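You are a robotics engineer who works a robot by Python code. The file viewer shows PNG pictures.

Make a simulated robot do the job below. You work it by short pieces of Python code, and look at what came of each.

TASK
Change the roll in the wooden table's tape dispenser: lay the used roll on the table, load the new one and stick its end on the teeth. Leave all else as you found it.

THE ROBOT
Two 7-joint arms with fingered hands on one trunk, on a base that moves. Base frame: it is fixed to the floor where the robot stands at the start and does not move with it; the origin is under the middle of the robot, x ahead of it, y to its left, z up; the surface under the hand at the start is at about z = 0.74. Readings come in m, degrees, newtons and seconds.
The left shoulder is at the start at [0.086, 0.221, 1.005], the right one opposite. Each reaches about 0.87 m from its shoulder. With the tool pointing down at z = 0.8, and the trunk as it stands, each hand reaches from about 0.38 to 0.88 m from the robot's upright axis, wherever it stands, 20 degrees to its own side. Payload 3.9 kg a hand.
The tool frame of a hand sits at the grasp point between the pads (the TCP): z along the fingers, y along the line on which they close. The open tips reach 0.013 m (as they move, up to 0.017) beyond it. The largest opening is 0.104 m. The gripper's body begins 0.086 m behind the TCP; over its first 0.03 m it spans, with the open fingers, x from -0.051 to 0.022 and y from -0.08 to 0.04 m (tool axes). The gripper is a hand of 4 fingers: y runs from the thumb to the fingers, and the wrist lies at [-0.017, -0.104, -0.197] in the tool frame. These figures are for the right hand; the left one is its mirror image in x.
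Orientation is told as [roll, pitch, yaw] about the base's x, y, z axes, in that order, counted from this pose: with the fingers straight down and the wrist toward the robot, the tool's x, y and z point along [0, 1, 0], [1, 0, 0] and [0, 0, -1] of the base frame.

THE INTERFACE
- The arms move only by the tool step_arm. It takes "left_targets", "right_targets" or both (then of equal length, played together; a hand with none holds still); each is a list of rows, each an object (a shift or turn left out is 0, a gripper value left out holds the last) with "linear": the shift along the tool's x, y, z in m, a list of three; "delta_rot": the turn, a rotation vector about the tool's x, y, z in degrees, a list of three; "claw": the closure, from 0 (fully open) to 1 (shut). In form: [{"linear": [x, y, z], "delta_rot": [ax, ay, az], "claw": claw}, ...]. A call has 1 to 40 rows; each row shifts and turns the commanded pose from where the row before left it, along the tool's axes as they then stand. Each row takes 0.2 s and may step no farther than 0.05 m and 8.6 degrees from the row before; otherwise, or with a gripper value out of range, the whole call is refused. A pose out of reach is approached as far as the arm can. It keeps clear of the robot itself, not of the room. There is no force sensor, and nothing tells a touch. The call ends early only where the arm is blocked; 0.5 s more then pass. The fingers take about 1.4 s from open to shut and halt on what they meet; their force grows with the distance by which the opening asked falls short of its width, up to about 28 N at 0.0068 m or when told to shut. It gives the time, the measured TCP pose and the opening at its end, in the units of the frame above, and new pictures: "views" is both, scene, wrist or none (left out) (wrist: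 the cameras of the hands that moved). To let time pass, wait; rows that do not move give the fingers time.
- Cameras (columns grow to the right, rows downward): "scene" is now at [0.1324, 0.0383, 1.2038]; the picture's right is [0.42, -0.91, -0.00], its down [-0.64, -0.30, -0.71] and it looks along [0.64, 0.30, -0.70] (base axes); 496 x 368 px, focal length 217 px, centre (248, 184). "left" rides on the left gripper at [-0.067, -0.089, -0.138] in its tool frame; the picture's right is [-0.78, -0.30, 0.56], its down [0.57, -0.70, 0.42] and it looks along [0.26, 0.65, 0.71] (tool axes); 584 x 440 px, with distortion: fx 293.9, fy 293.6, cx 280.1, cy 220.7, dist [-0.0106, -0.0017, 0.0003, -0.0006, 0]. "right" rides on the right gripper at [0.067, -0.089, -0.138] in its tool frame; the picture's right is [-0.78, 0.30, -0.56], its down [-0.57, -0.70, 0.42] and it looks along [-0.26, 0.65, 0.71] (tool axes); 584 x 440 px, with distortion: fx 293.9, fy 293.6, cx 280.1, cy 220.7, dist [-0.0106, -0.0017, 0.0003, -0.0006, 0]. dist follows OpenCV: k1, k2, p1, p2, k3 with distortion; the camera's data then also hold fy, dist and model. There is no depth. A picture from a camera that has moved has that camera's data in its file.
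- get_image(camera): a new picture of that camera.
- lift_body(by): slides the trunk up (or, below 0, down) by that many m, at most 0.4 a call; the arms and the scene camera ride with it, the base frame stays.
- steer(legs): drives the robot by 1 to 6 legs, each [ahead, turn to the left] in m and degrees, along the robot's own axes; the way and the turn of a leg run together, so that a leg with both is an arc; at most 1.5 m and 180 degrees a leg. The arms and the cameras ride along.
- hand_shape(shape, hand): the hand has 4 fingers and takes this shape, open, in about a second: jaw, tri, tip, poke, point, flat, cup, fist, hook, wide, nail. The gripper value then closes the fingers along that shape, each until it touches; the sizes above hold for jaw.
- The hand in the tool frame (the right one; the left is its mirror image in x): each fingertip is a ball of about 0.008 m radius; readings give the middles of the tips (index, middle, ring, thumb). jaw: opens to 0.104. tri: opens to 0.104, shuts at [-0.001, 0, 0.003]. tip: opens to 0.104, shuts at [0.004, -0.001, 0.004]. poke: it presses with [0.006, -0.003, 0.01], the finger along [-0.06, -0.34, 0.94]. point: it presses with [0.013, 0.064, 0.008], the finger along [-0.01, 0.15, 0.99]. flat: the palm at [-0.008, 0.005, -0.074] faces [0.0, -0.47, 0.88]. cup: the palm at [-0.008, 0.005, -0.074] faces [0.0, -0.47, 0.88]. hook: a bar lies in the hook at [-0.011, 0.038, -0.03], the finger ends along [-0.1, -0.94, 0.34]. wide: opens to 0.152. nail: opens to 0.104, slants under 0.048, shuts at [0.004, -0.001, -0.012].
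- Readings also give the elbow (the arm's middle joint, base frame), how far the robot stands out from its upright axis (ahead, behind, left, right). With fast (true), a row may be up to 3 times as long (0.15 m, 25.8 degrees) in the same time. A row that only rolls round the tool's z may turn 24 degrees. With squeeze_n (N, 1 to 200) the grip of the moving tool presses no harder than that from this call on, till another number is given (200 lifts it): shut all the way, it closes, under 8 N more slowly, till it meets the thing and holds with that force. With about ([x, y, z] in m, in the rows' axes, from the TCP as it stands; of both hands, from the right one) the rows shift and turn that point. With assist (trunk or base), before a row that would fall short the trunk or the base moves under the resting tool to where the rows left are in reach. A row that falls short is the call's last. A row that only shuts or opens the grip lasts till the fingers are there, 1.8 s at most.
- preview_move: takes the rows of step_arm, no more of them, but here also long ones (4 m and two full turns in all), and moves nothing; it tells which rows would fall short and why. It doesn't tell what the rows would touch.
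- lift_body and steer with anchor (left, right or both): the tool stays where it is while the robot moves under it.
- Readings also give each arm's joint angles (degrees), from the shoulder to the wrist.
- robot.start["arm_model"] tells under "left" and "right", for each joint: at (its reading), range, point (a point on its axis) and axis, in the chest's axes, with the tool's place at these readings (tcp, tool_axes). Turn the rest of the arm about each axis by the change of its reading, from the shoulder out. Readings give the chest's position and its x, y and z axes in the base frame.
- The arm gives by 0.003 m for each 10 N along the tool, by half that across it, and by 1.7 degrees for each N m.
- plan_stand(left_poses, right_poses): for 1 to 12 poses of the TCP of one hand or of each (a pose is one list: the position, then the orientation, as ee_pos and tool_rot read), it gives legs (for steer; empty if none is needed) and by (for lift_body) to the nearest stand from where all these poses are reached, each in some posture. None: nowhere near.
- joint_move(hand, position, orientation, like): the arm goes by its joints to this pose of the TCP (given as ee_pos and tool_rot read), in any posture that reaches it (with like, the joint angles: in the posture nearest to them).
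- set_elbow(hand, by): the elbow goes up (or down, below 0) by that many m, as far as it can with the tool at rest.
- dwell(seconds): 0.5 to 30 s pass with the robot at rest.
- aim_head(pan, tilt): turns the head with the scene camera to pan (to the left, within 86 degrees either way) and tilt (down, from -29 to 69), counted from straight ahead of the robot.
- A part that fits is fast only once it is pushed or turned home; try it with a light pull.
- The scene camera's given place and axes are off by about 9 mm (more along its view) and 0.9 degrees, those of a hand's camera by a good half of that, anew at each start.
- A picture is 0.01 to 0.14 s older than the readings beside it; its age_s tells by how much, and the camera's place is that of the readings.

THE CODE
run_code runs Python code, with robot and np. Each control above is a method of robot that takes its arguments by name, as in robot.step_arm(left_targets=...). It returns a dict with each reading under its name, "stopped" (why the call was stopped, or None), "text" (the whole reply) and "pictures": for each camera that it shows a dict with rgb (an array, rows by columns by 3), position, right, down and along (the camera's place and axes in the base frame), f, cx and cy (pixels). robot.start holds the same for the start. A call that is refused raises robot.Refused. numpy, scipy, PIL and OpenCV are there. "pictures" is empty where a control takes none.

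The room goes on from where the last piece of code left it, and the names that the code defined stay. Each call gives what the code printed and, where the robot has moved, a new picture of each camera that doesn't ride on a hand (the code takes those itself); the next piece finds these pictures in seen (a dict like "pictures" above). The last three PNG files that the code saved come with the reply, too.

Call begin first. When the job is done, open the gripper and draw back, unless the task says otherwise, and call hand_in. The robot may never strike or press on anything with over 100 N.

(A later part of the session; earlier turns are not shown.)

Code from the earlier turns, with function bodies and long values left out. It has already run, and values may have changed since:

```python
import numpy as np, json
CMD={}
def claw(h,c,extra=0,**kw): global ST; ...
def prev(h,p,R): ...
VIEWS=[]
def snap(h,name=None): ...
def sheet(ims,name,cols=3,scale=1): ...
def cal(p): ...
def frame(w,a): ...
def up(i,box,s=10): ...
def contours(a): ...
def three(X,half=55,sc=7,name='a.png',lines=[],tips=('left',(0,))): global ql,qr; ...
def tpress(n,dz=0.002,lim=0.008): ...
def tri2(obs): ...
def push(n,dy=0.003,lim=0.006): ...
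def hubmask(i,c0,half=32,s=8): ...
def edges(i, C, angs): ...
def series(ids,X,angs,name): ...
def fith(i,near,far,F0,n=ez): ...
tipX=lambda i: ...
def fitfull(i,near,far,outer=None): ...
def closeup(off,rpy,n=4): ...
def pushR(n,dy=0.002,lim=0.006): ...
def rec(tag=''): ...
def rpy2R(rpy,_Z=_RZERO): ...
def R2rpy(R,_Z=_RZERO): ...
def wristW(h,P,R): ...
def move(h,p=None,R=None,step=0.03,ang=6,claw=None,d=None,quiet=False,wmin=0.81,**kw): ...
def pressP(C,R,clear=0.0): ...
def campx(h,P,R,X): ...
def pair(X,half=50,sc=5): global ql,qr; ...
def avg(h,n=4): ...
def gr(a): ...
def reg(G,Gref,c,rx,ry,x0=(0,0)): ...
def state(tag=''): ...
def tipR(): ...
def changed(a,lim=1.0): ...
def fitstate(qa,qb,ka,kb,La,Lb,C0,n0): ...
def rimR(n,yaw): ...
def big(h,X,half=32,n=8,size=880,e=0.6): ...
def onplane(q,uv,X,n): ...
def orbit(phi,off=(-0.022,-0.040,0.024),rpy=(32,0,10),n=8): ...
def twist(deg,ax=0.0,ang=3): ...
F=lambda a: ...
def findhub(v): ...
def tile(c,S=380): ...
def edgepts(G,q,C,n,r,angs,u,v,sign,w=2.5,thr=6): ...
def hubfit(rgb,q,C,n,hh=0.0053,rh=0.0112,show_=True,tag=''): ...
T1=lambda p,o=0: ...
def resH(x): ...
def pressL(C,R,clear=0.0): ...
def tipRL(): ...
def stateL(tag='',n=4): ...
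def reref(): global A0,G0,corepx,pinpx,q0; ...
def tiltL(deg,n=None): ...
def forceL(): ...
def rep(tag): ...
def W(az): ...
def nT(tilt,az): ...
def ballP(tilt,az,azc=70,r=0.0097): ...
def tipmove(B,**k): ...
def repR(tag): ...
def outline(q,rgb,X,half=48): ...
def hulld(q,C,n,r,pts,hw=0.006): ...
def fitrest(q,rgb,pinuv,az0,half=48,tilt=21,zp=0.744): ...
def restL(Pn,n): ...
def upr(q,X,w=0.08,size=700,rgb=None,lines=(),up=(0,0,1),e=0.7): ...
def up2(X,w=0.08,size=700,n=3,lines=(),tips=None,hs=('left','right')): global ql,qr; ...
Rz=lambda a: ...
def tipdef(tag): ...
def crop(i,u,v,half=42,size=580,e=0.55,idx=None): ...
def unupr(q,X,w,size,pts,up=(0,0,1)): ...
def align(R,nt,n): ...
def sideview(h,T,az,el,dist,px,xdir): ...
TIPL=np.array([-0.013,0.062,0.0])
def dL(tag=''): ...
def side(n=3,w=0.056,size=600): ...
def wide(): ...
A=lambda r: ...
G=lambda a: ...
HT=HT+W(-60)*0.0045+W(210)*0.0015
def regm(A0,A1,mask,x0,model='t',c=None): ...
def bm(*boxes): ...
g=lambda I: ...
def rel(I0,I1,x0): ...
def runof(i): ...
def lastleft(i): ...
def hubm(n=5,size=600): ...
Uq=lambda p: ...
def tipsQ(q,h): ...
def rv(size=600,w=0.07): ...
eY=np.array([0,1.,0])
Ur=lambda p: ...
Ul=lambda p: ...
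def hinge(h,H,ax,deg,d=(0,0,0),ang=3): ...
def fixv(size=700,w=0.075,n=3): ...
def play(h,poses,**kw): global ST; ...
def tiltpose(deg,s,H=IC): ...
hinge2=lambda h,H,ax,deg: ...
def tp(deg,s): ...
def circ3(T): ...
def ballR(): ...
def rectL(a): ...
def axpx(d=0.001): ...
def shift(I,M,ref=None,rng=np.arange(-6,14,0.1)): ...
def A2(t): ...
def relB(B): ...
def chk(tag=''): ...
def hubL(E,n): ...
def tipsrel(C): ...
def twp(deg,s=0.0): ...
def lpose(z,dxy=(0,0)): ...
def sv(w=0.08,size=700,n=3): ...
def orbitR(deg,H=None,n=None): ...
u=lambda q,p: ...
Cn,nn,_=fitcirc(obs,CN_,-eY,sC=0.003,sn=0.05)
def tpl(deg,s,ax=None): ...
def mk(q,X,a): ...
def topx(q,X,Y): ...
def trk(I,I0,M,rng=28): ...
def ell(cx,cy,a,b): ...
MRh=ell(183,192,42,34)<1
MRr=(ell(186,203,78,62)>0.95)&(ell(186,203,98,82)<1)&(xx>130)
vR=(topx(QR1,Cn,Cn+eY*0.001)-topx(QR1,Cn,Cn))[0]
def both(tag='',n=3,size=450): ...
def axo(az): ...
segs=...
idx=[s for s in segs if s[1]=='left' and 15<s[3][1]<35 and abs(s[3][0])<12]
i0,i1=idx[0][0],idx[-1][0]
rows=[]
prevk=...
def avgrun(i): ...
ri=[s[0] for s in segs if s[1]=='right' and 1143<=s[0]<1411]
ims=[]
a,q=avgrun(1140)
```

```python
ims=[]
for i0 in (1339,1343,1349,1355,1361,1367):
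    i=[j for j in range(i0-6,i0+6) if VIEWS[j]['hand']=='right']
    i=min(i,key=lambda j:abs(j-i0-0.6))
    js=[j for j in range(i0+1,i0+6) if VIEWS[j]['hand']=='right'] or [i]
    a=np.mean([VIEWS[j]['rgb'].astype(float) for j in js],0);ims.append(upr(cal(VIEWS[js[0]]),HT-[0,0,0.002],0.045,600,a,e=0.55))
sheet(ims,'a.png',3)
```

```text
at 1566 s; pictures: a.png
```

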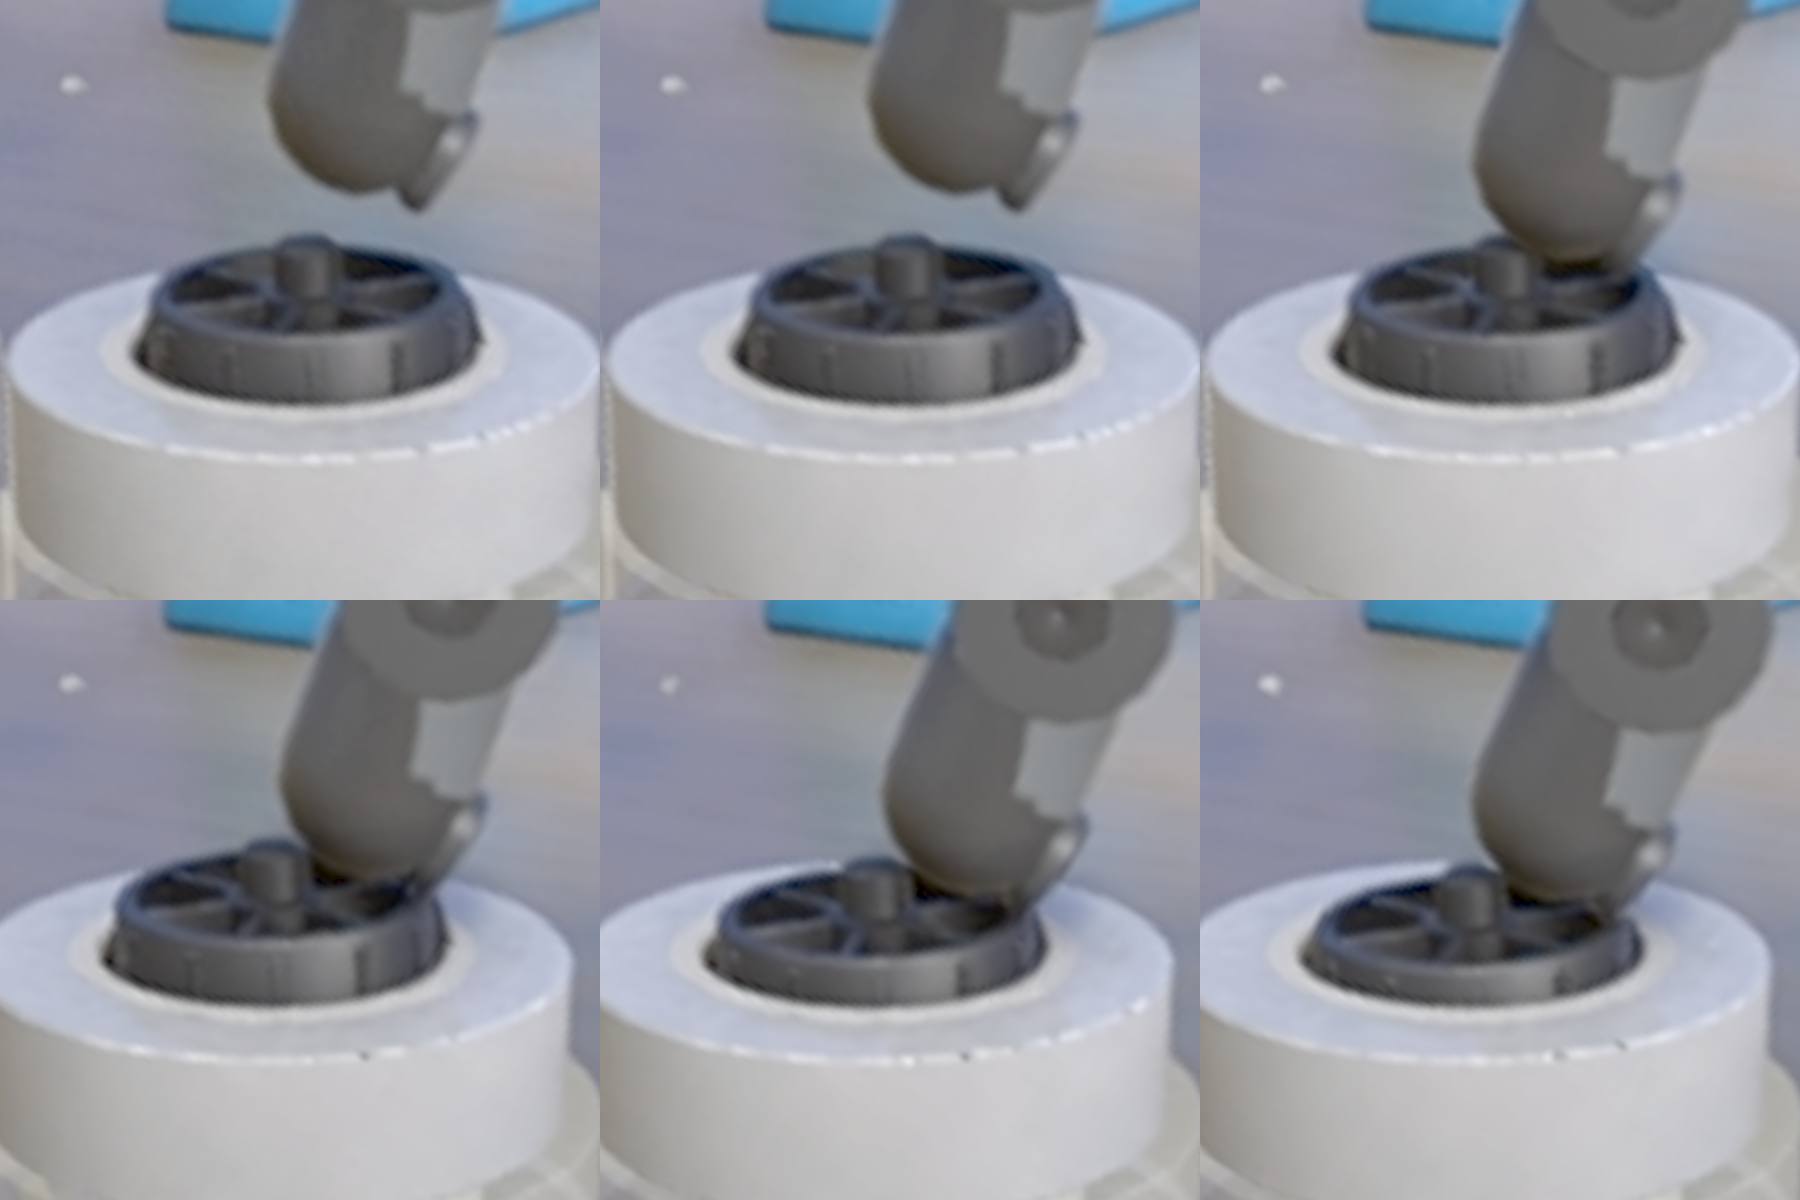

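```python
LOG=[];LOGR=[]
ax=axo(308)
play('left',[tpl(4,0.003,ax),tpl(0,0.001),tpl(0,-0.001),tpl(0,-0.0025)]);both('pressed')
play('left',[tpl(0,0.0)]);both('closed')
claw('right',1.0,extra=2,squeeze_n=16);both('sq16')
sheet(LOG+LOGR,'a.png',3,1.2)
```

```text
pressed | hub out of used -0.0 (0.84) | out of new 0.0 (0.94) | used in grip 0.3 new in grip -0.2 L [ 0.5 -1.7 -0.4] R [ 0.3 -0.6 -0.5]
closed | hub out of used 0.3 (0.94) | out of new -0.3 (0.94) | used in grip 0.5 new in grip 0.3 L [-0.1  0.  -0.4] R [ 0.4 -0.2 -0.4]
right gap 0.0413 tips [[0.0096, 0.0277, 0.004], [-0.0111, 0.028, 0.0037], [-0.0296, -0.0034, -0.0648], [0.0004, -0.0301, 0.0033]] None
sq16 | hub out of used -0.3 (0.90) | out of new 0.1 (0.93) | used in grip 0.5 new in grip -0.3 L [ 0.1  0.1 -0.5] R [ 0.5 -0.1 -0.4]
at 1569 s; pictures: scene, a.png
```

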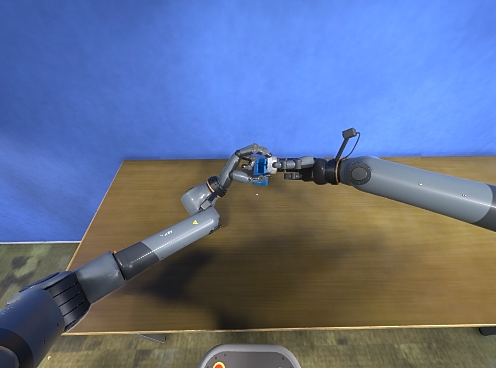

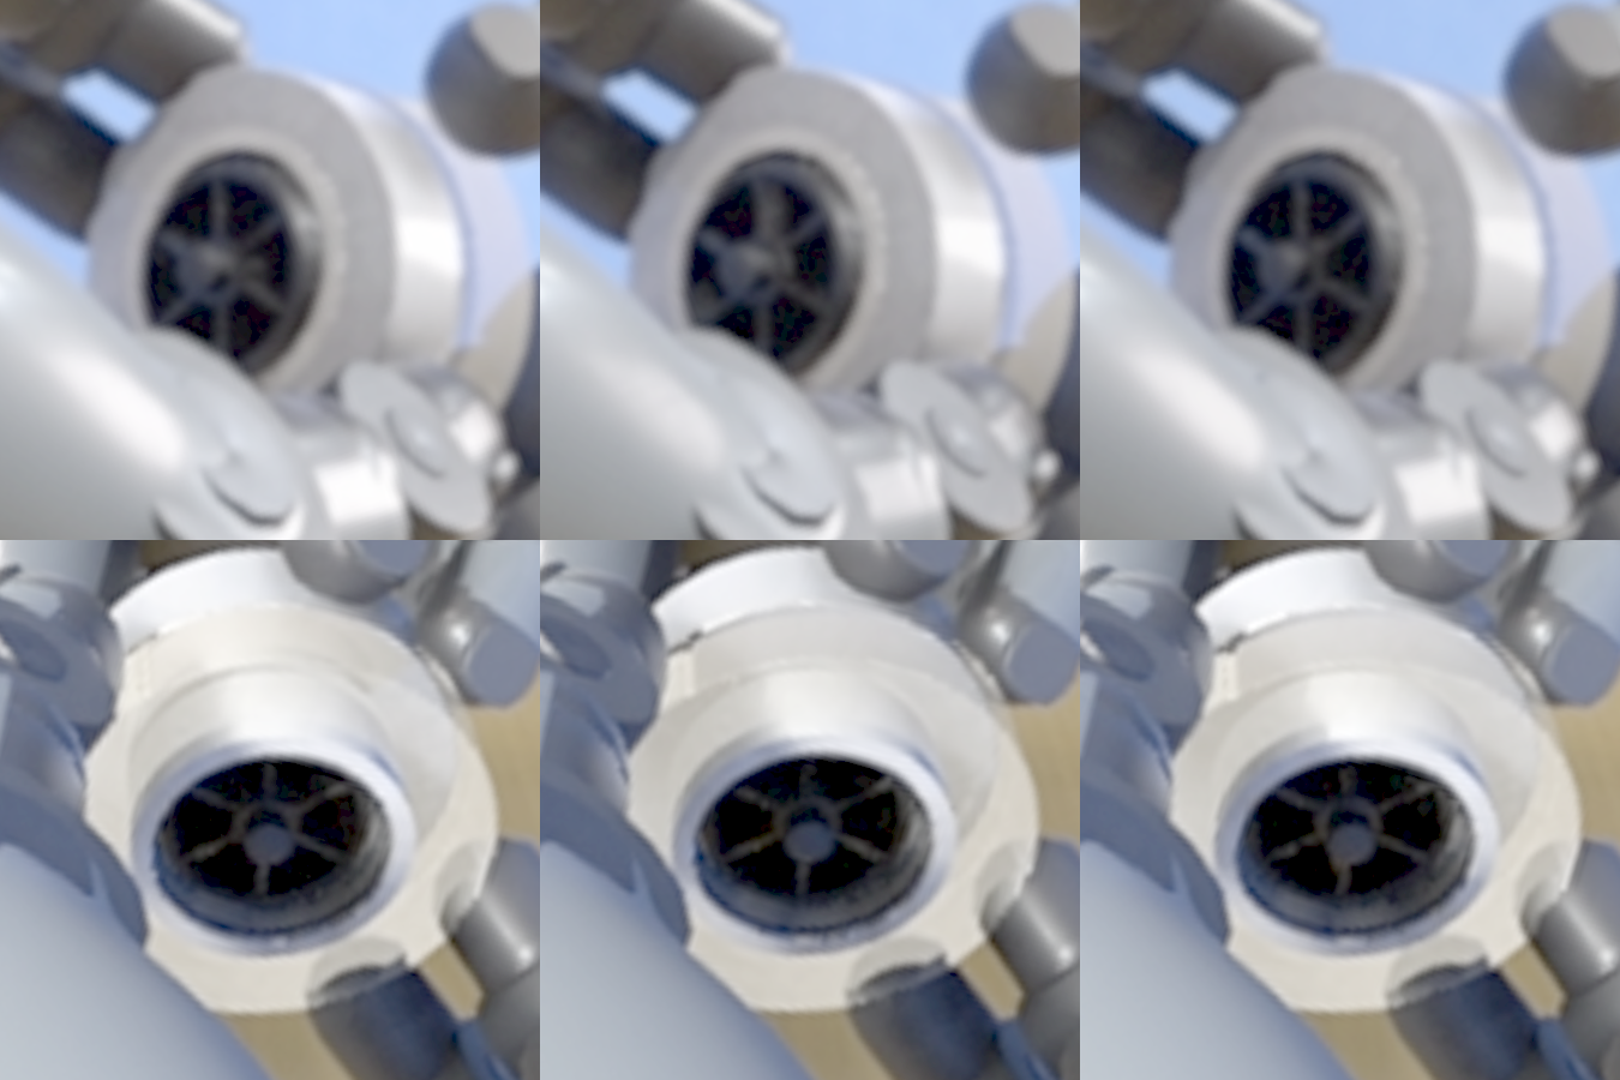

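```python
ST=robot.step_arm(left_targets=[{'claw':c} for c in (0.66,0.6,0.54,0.48,0.42)]+[{}])
aA,qA=avg('left',5)
move('left',d=[0,0.06,0],step=0.012)
ST=robot.hand_shape(shape='point',hand='left');print(ST['left_fingertips'])
fa=np.array([0,np.sin(np.radians(15)),np.cos(np.radians(15))]);fd=np.array([0,fa[2],-fa[1]])
RPL=frame(A2(15),-eY)@frame(fd,fa).T;print(R2rpy(RPL))
HS=np.array([0.7003,-0.0405,0.9395])
Bt=HS+A2(305)*0.016+eY*0.035
print(prev('left',Bt-RPL@TIPL,RPL)['text'][:60])
move('left',Bt-RPL@TIPL,RPL,step=0.02,ang=5)
aB,qB=avg('left',6)
sheet([upr(qA,HS,0.06,750,aA,e=0.45),upr(qB,HS,0.06,750,aB,e=0.45)],'a.png',2)
```

```text
left pos [0.7009 0.0155 0.9407] rpy [-89.8 -44.9  -0.1] gap 0.0604 err mm [0.9 0.5 0.7] deg 0.18 q [26.0, 40.4, -53.5, 86.2, 22.9, 45.3, 76.9] elbow [0.3464, 0.378, 0.9473] chest z 1.1484 
[[-0.0127, 0.0637, -0.0015], [0.0113, -0.0077, -0.0513], [0.0299, -0.0097, -0.0571], [-0.0208, 0.0334, -0.027]]
[-86.0329 -14.4775 -15.5041]
every row is in reach
left fingertips at the last pose, as now bent (base frame): [[0.711, -0.005, 0.927], [0.663, 0.062, 0.889], [0.667, 0.07, 0.871], [0.687, 0.029, 0.929]]
every row is in reach
left fingertips at the last pose, as n
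left pos [0.6556 0.0113 0.899 ] rpy [-86.1 -14.4 -15.7] gap 0.0 err mm [0.6 0.8 0.7] deg 0.24 q [32.4, 53.8, -67.8, 95.7, 23.6, 35.0, 104.7] elbow [0.3552, 0.4274, 1.0024] chest z 1.1484
at 1576 s; pictures: scene, a.png
```

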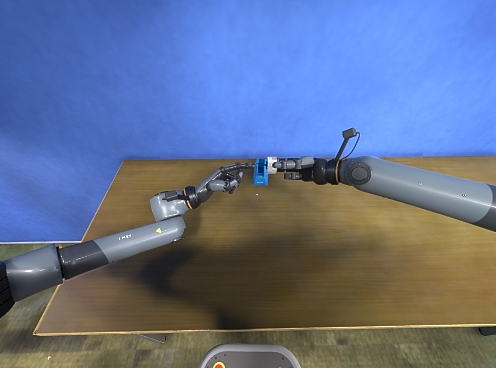

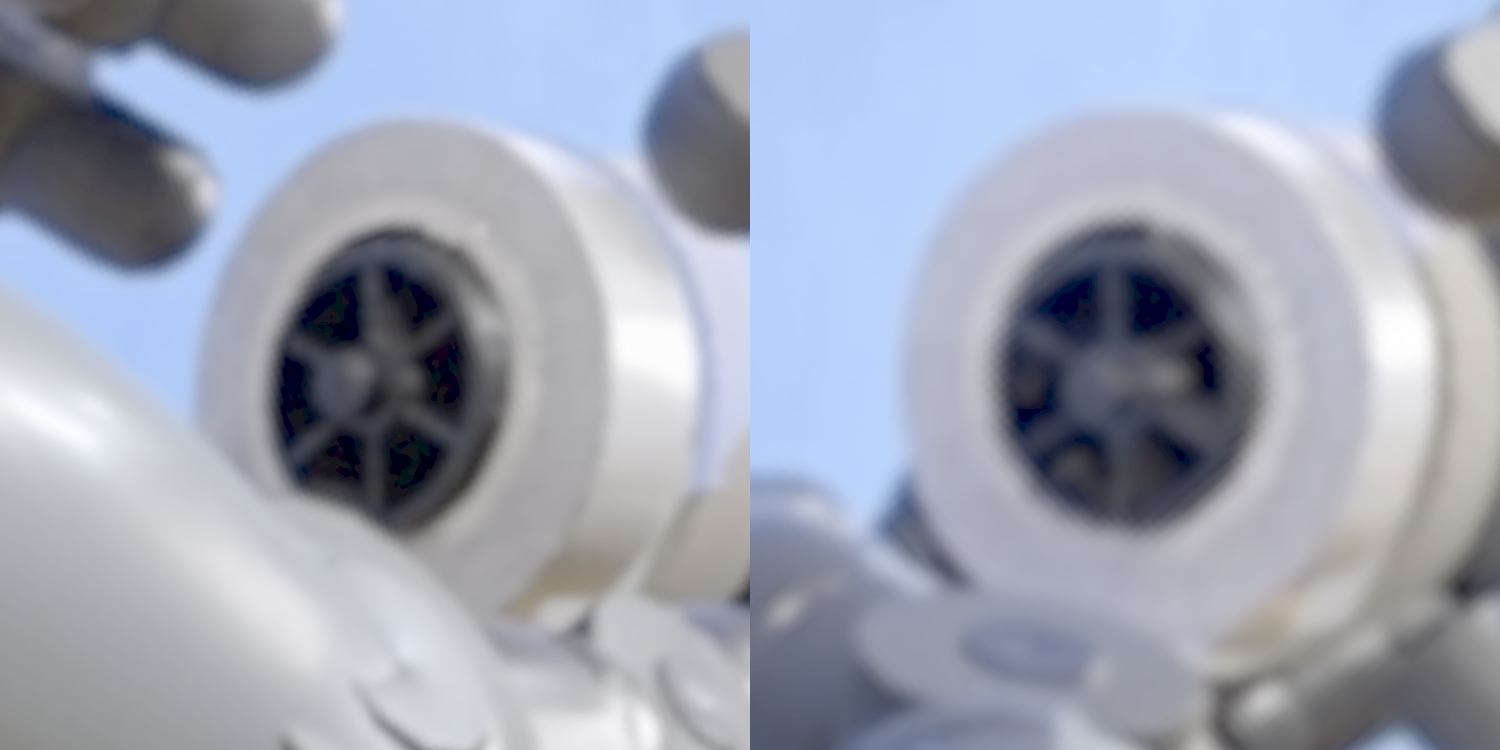

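```python
HS=np.array([0.7008,-0.0405,0.9388])
aR0,QR1=avg('right',6);IR0=mk(QR1,Cn,aR0);PR0=QR1['P'].copy()
def ballL():
    q=cal(snap('left'));return q['P']+q['R']@np.array([-0.013,0.063,-0.0003])
def relL(B): d=B-HS;return 'r %.1f az %.0f h %.1f'%(np.hypot(d[0],d[2])*1000,np.degrees(np.arctan2(d[2],d[0]))%360,d[1]*1000)
TL=np.array([-0.013,0.063,-0.0003]);EB=np.array([0.0006,0.0008,0.0007])
def putL(az,r,h,step=0.004): move('left',HS+A2(az)*r+eY*h-RPL@TL-EB,RPL,step=step,quiet=True)
def chk(tag=''):
    a,q=avg('left',2);ar,qq=avg('right',3);J=mk(QR1,Cn,ar)
    LOG.append(upr(q,HS,0.06,450,a,e=0.45));LOGR.append(upr(QR1,Cn,0.06,450,ar,e=0.45))
    h2,c3=trk(J,IR0,MRh);r2,c4=trk(J,IR0,MRr);f=lambda d,v:d@v/(v@v)
    B=q['P']+q['R']@TL;Bc=CMD['left'][0]+CMD['left'][1]@TL+EB
    print(tag,'cmd h %.1f'%((Bc-HS)[1]*1000),'ball',relL(B),'| hub deeper %.1f (%.2f) roll in grip %.1f (%.2f)'%(-f(h2-r2,vR),c3,-f(r2,vR),c4),'R',np.round((qq['P']-PR0)*1000,1),ST['right_finger_gap'])
    return -f(h2-r2,vR),-f(r2,vR),(Bc-B)[1]*1000
LOG=[];LOGR=[]
putL(305,0.0112,0.014,0.01);putL(305,0.0112,0.010);chk()
for h in (0.008,0.0065,0.005,0.0035,0.002):
    putL(305,0.0112,h);s,g_,lag=chk()
    if abs(g_)>1.6: break
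sheet(LOG[-4:]+LOGR[-4:],'a.png',min(4,len(LOG)))
```

```text
cmd h 10.0 ball r 11.1 az 302 h 8.9 | hub deeper -0.0 (0.97) roll in grip -0.0 (1.00) R [ 0.1 -0.2 -0.1] 0.041
 cmd h 8.0 ball r 10.7 az 302 h 7.3 | hub deeper -0.0 (0.98) roll in grip -0.0 (1.00) R [ 0.1 -0.2 -0.1] 0.041
 cmd h 6.5 ball r 11.2 az 301 h 6.1 | hub deeper -0.0 (0.96) roll in grip -0.0 (0.99) R [ 0.2 -0.2 -0.1] 0.041
 cmd h 5.0 ball r 10.7 az 302 h 4.5 | hub deeper -0.0 (0.95) roll in grip 0.3 (0.99) R [-0.5 -0.6  0.1] 0.041
 cmd h 3.5 ball r 11.0 az 303 h 3.6 | hub deeper 0.3 (0.95) roll in grip 0.3 (0.99) R [-0.3 -1.1 -0.2] 0.041
 cmd h 2.0 ball r 11.0 az 305 h 2.2 | hub deeper 0.2 (0.93) roll in grip 0.6 (0.99) R [-0.6 -0.8  0.4] 0.041
at 1580 s; pictures: scene, a.png
```

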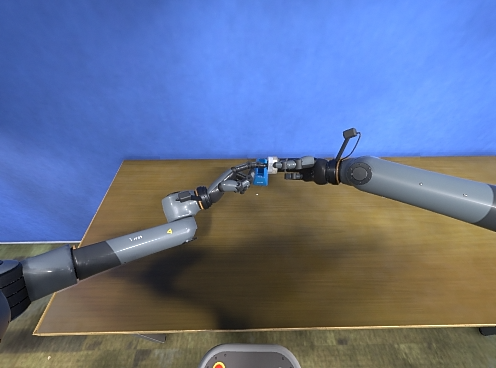

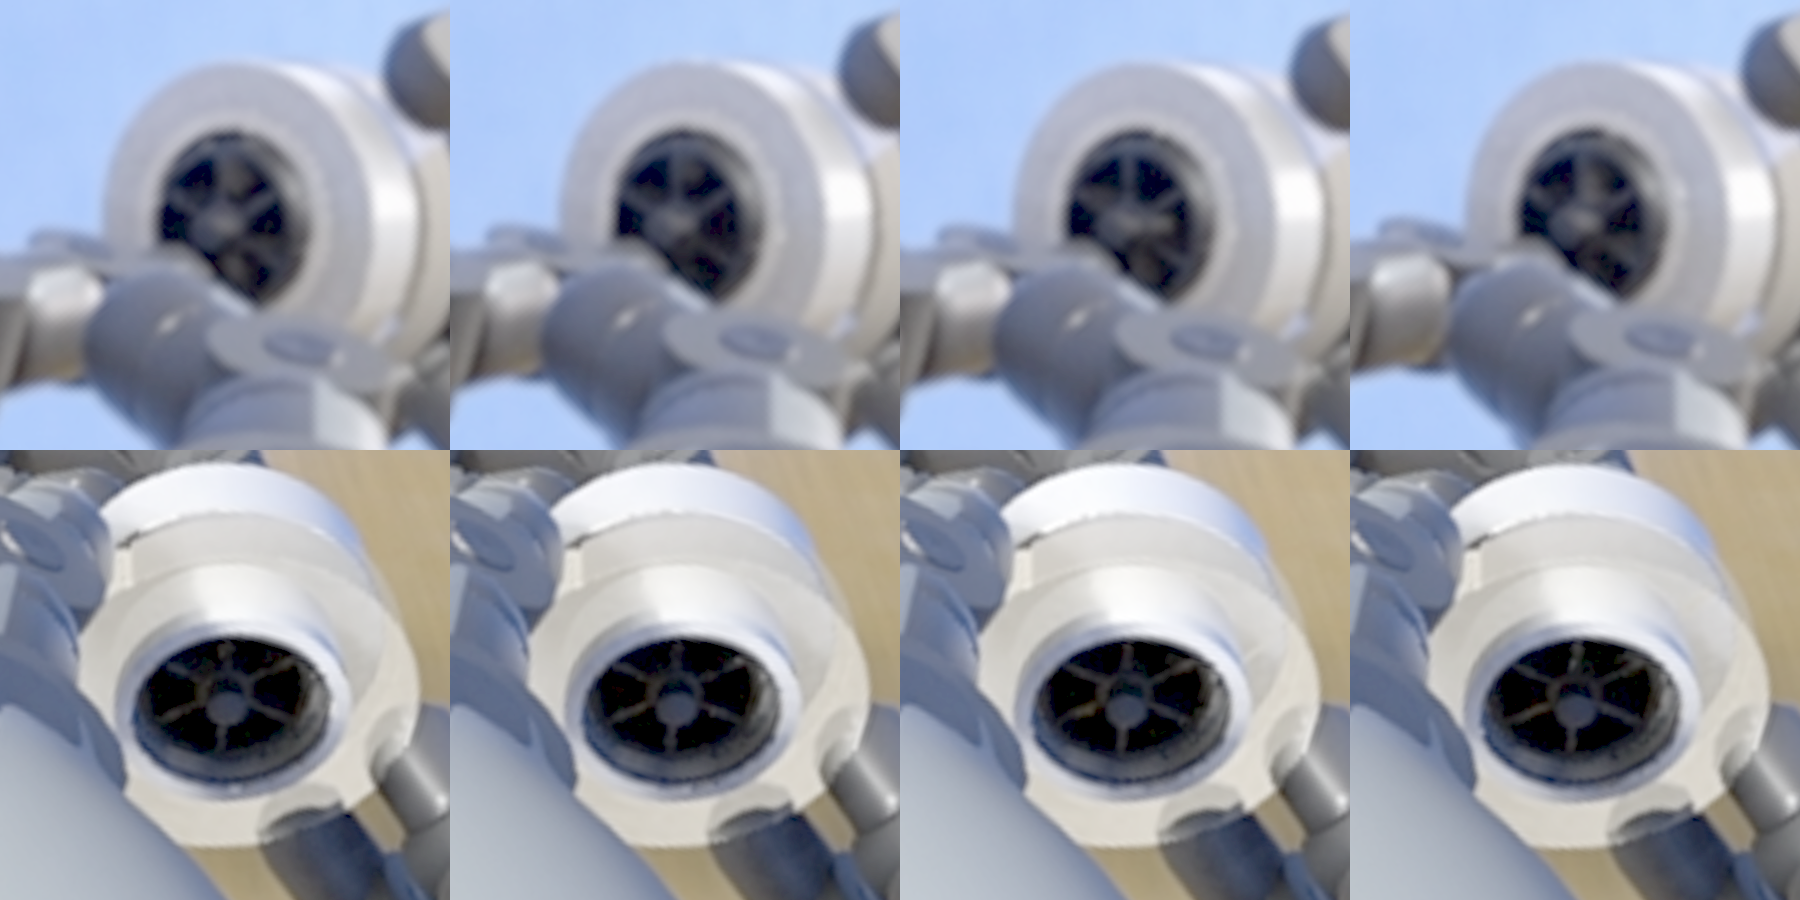

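```python
LOG=[];LOGR=[]
for h in (0.0,-0.002,-0.004):
    putL(305,0.0112,h);s,g_,lag=chk()
    if abs(g_)>1.8: break
print(ST['left_fingertips'][0],ST['right_fingertips'])
sheet(LOG[-4:]+LOGR[-4:],'a.png',min(4,len(LOG)),1.2)
```

```text
cmd h 0.0 ball r 11.2 az 304 h 1.1 | hub deeper -0.0 (0.91) roll in grip 0.6 (0.98) R [-0.  -1.5  0.3] 0.0411
 cmd h -2.0 ball r 11.4 az 304 h -0.8 | hub deeper 0.3 (0.93) roll in grip 0.6 (0.98) R [-0.  -2.1  0. ] 0.0411
 cmd h -4.0 ball r 11.7 az 307 h -1.6 | hub deeper 0.2 (0.90) roll in grip 0.6 (0.96) R [ 0.6 -3.6  0.1] 0.0411
[-0.0135, 0.0629, 0.0003] [[0.0096, 0.0277, 0.004], [-0.0112, 0.0273, 0.0038], [-0.0296, -0.0034, -0.0648], [0.0004, -0.0301, 0.0033]]
at 1582 s; pictures: scene, a.png
```

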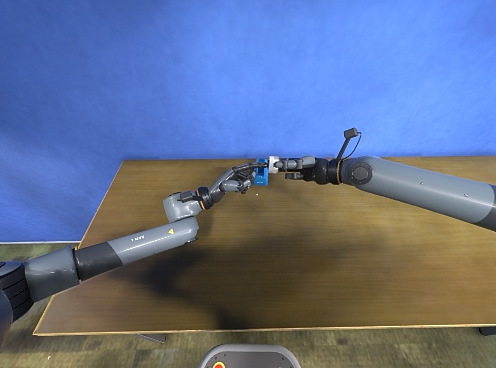

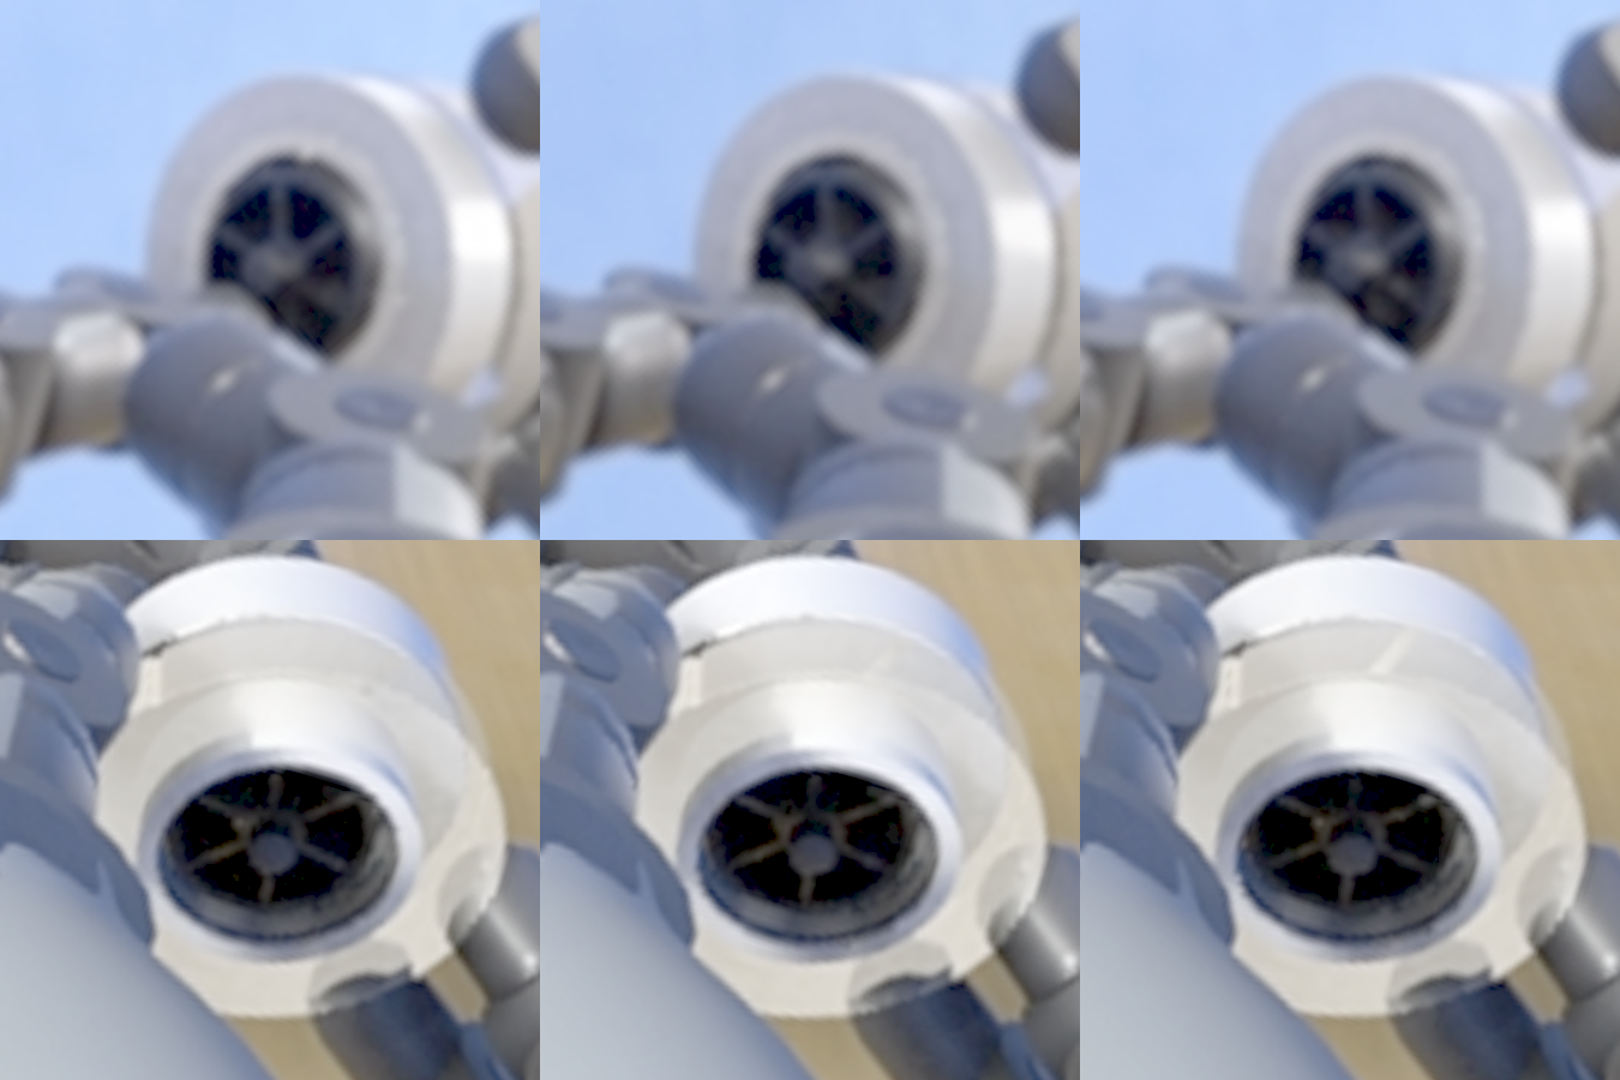

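```python
def scan(az,hs=(0.004,0.002,0.0005),r=0.0112,lim=1.5):
    putL(az,r,0.0095,0.006)
    for h in hs:
        putL(az,r,h);s,g_,lag=chk('az %d'%az)
        if abs(g_)>lim: break
    return s
def off(h=0.012):
    P,R=CMD['left'];B=P+R@TL+EB;move('left',d=eY*(HS[1]+h-B[1]),step=0.006,quiet=True)
LOG=[];LOGR=[]
off();chk('off')
putL(0,0.0125,0.013,0.006);putL(45,0.0112,0.012,0.006)
s=scan(45)
sheet(LOG[-4:]+LOGR[-4:],'a.png',min(4,len(LOG)))
```

```text
off cmd h 12.0 ball r 10.9 az 301 h 11.1 | hub deeper 0.2 (0.95) roll in grip -0.2 (0.99) R [-0.5  0.6  0.3] 0.0411
az 45 cmd h 4.0 ball r 10.1 az 48 h 3.1 | hub deeper 0.3 (0.93) roll in grip 0.3 (0.99) R [-0.6 -0.3  0.1] 0.0406
az 45 cmd h 2.0 ball r 10.2 az 47 h 2.3 | hub deeper 0.3 (0.94) roll in grip 0.5 (0.99) R [-0.6 -0.5  0.1] 0.0406
az 45 cmd h 0.5 ball r 10.6 az 49 h 0.5 | hub deeper 0.3 (0.94) roll in grip 0.5 (0.97) R [ 0.1 -0.3  0.4] 0.0405
at 1587 s; pictures: scene, a.png
```

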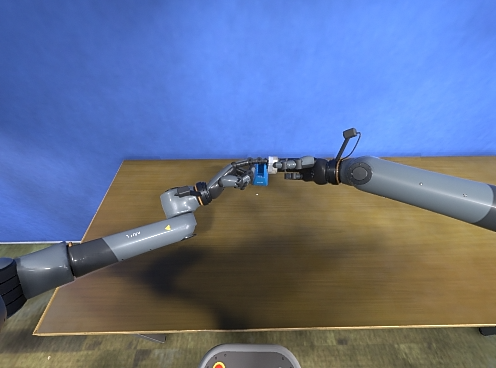

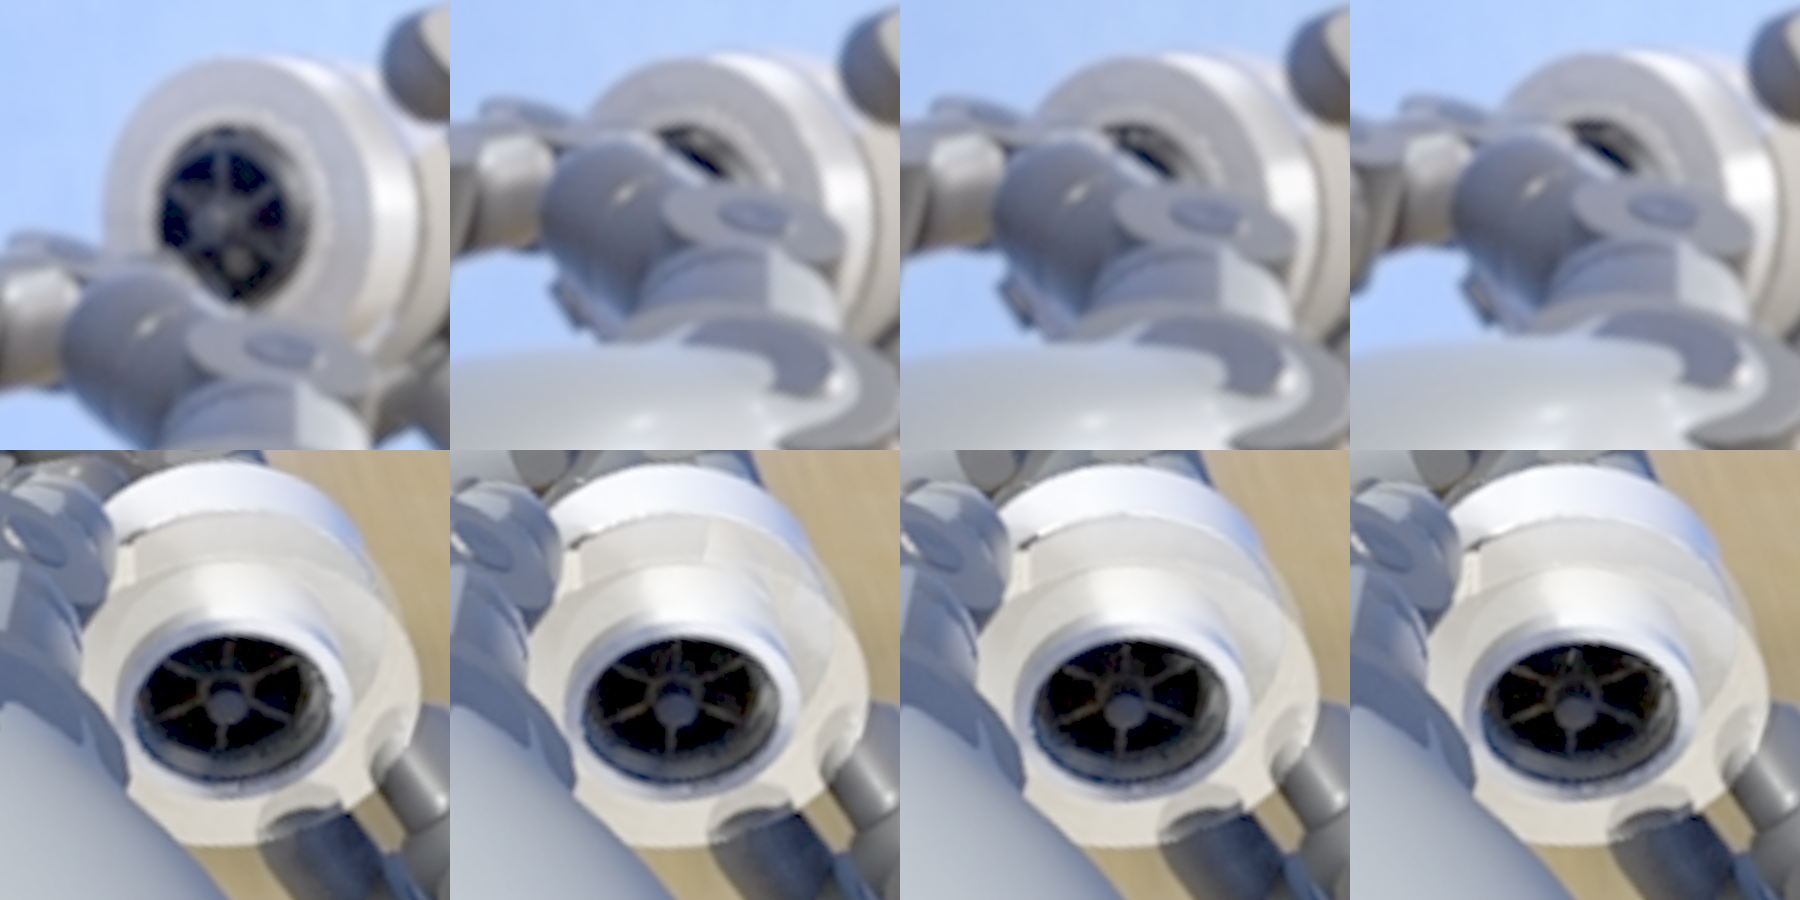

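```python
LOG=[];LOGR=[]
putL(45,0.0115,-0.0018);s,g_,lag=chk('az45')
off();chk('off')
for az in (265,225):
    if s>1.0: break
    putL(az,0.0112,0.0135,0.006)
    s=scan(az,hs=(0.003,0.0005,-0.0015))
    if s<=1.0: off();chk('off')
sel=[0,4,len(LOG)-2,len(LOG)-1]
sheet([LOG[i] for i in sel]+[LOGR[i] for i in sel],'a.png',4)
```

```text
az45 cmd h -1.8 ball r 11.0 az 44 h -1.3 | hub deeper 0.6 (0.92) roll in grip 0.5 (0.94) R [ 0.1 -0.4  0.4] 0.0405
off cmd h 12.0 ball r 10.6 az 46 h 10.6 | hub deeper 0.3 (0.93) roll in grip -0.0 (0.99) R [-0.4  1.1  0.1] 0.0405
az 265 cmd h 3.0 ball r 12.1 az 260 h 3.4 | hub deeper 0.2 (0.93) roll in grip 0.3 (0.99) R [ 0.2 -0.4  0.9] 0.0403
az 265 cmd h 0.5 ball r 12.1 az 259 h 1.2 | hub deeper 0.2 (0.92) roll in grip 0.3 (0.98) R [-0.1 -1.4 -0.3] 0.0406
az 265 cmd h -1.5 ball r 11.8 az 266 h -0.3 | hub deeper 0.3 (0.93) roll in grip 0.3 (0.97) R [ 0.2 -2.   0.5] 0.0406
off cmd h 12.0 ball r 11.3 az 261 h 11.5 | hub deeper 0.3 (0.93) roll in grip -0.3 (0.99) R [-0.9  0.4  0.1] 0.0405
az 225 cmd h 3.0 ball r 11.5 az 225 h 3.1 | hub deeper 0.3 (0.92) roll in grip -0.0 (0.97) R [-0.2 -0.8 -0.1] 0.0406
az 225 cmd h 0.5 ball r 11.1 az 226 h 1.0 | hub deeper 0.2 (0.92) roll in grip 0.6 (0.96) R [ 0.2 -1.5  0.4] 0.041
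az 225 cmd h -1.5 ball r 10.8 az 224 h -0.2 | hub deeper 0.2 (0.91) roll in grip 1.1 (0.93) R [ 0.1 -1.5  0.1] 0.041
off cmd h 12.0 ball r 12.3 az 225 h 11.4 | hub deeper 0.3 (0.91) roll in grip 0.7 (0.98) R [-1.1  0.7 -0.1] 0.0407
at 1598 s; pictures: scene, a.png
```

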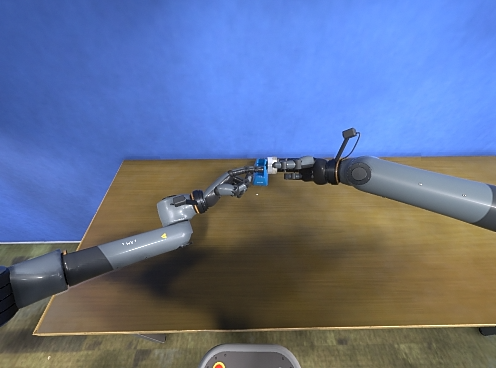

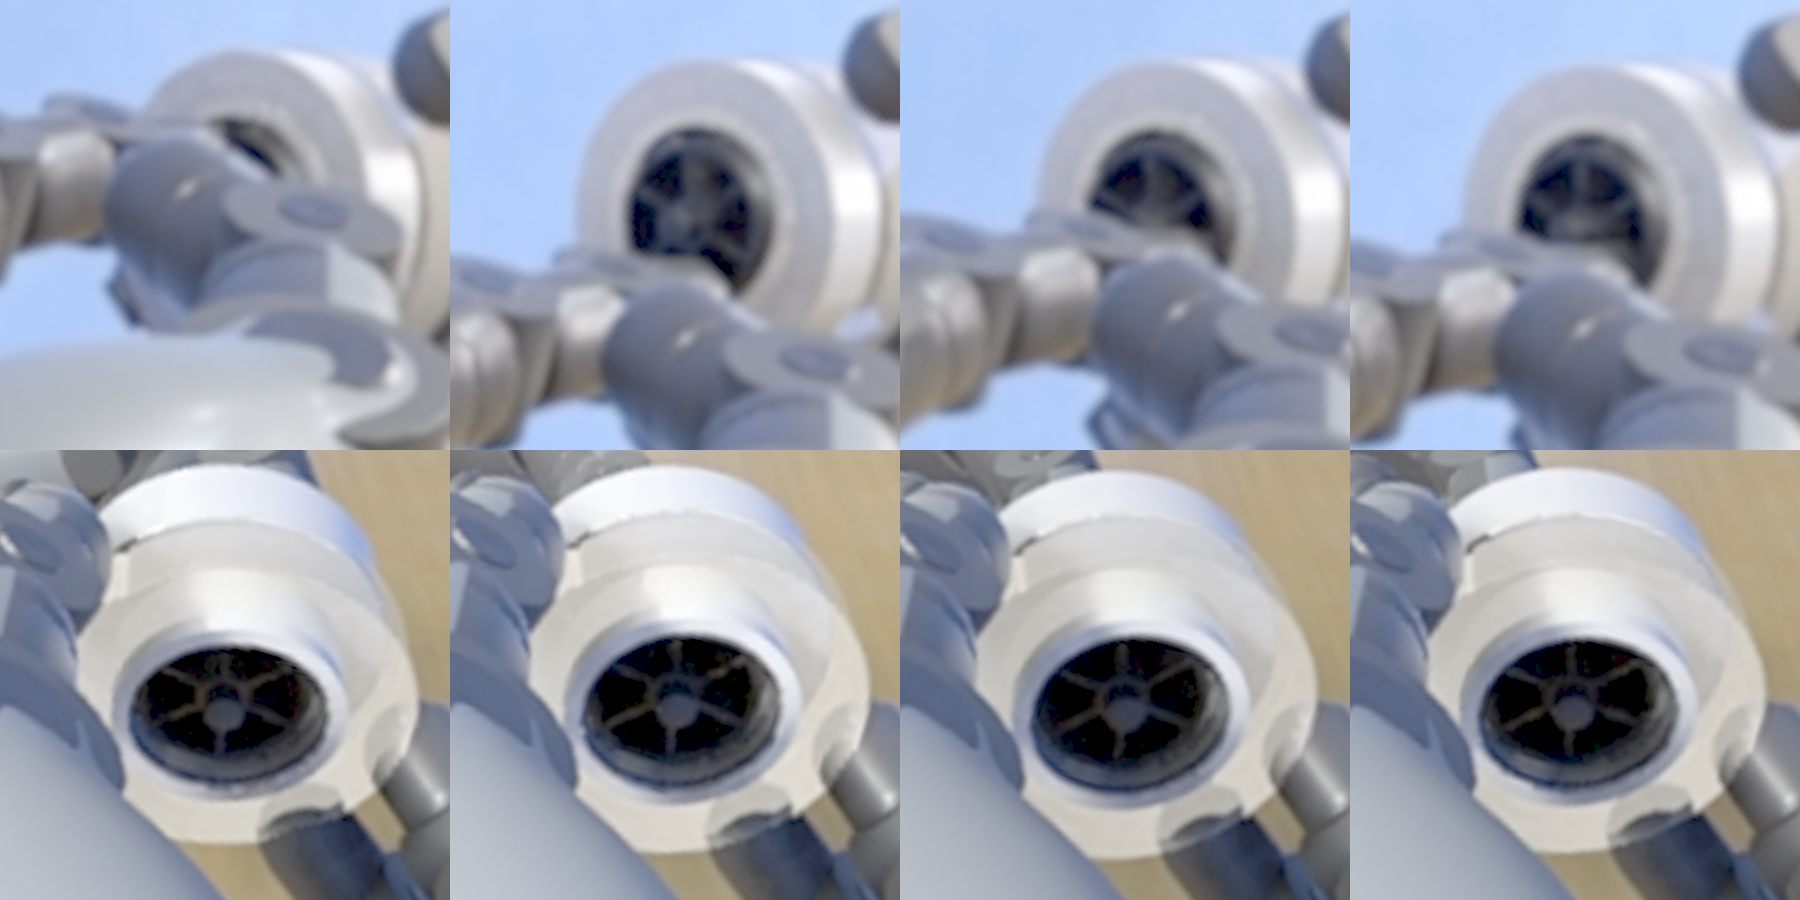

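```python
LOG=[];LOGR=[];keep=[]
for az,hs in ((135,(0.002,-0.001,-0.0035)),(90,(0.002,-0.001,-0.003)),(355,(0.002,-0.001,-0.003))):
    if s>1.0: break
    putL(az,0.0112,0.0145,0.006)
    s=scan(az,hs=hs,lim=1.7);keep.append(len(LOG)-1)
    if s<=1.0: off(0.0135);chk('off')
sel=keep+[len(LOG)-1]
sheet([LOG[i] for i in sel]+[LOGR[i] for i in sel],'a.png',len(sel))
```

```text
az 135 cmd h 2.0 ball r 11.3 az 140 h 2.6 | hub deeper 0.3 (0.92) roll in grip 1.3 (0.98) R [-0.2 -0.8  0.3] 0.0407
az 135 cmd h -1.0 ball r 10.8 az 135 h -0.1 | hub deeper 0.2 (0.91) roll in grip 1.4 (0.97) R [ 0.5 -1.4 -0.1] 0.041
az 135 cmd h -3.5 ball r 11.0 az 137 h -2.1 | hub deeper 0.5 (0.91) roll in grip 1.7 (0.95) R [ 0.6 -3.7 -0. ] 0.0413
off cmd h 13.5 ball r 11.9 az 138 h 12.1 | hub deeper 0.3 (0.94) roll in grip 1.0 (0.98) R [-0.8  0.5  0.3] 0.0409
az 90 cmd h 2.0 ball r 11.0 az 92 h 2.8 | hub deeper 0.2 (0.92) roll in grip 1.3 (0.97) R [-0.5 -0.1 -0.1] 0.0404
az 90 cmd h -1.0 ball r 11.2 az 92 h 0.0 | hub deeper 0.7 (0.91) roll in grip 1.3 (0.93) R [-0.5 -1.1  0.5] 0.0408
az 90 cmd h -3.0 ball r 11.6 az 90 h -1.8 | hub deeper 1.0 (0.88) roll in grip 1.4 (0.92) R [-0.6 -1.4  0.3] 0.0415
off cmd h 13.5 ball r 11.3 az 95 h 12.8 | hub deeper 0.2 (0.91) roll in grip 1.3 (0.98) R [-0.6  0.1  0.4] 0.0404
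az 355 cmd h 2.0 ball r 11.0 az 355 h 1.4 | hub deeper 0.2 (0.91) roll in grip 1.8 (0.97) R [-0.7  0.1  0.1] 0.0407
off cmd h 13.5 ball r 10.4 az 352 h 12.5 | hub deeper 0.2 (0.93) roll in grip 1.0 (0.98) R [-0.4  0.9 -0.2] 0.0402
at 1612 s; pictures: scene, a.png
```

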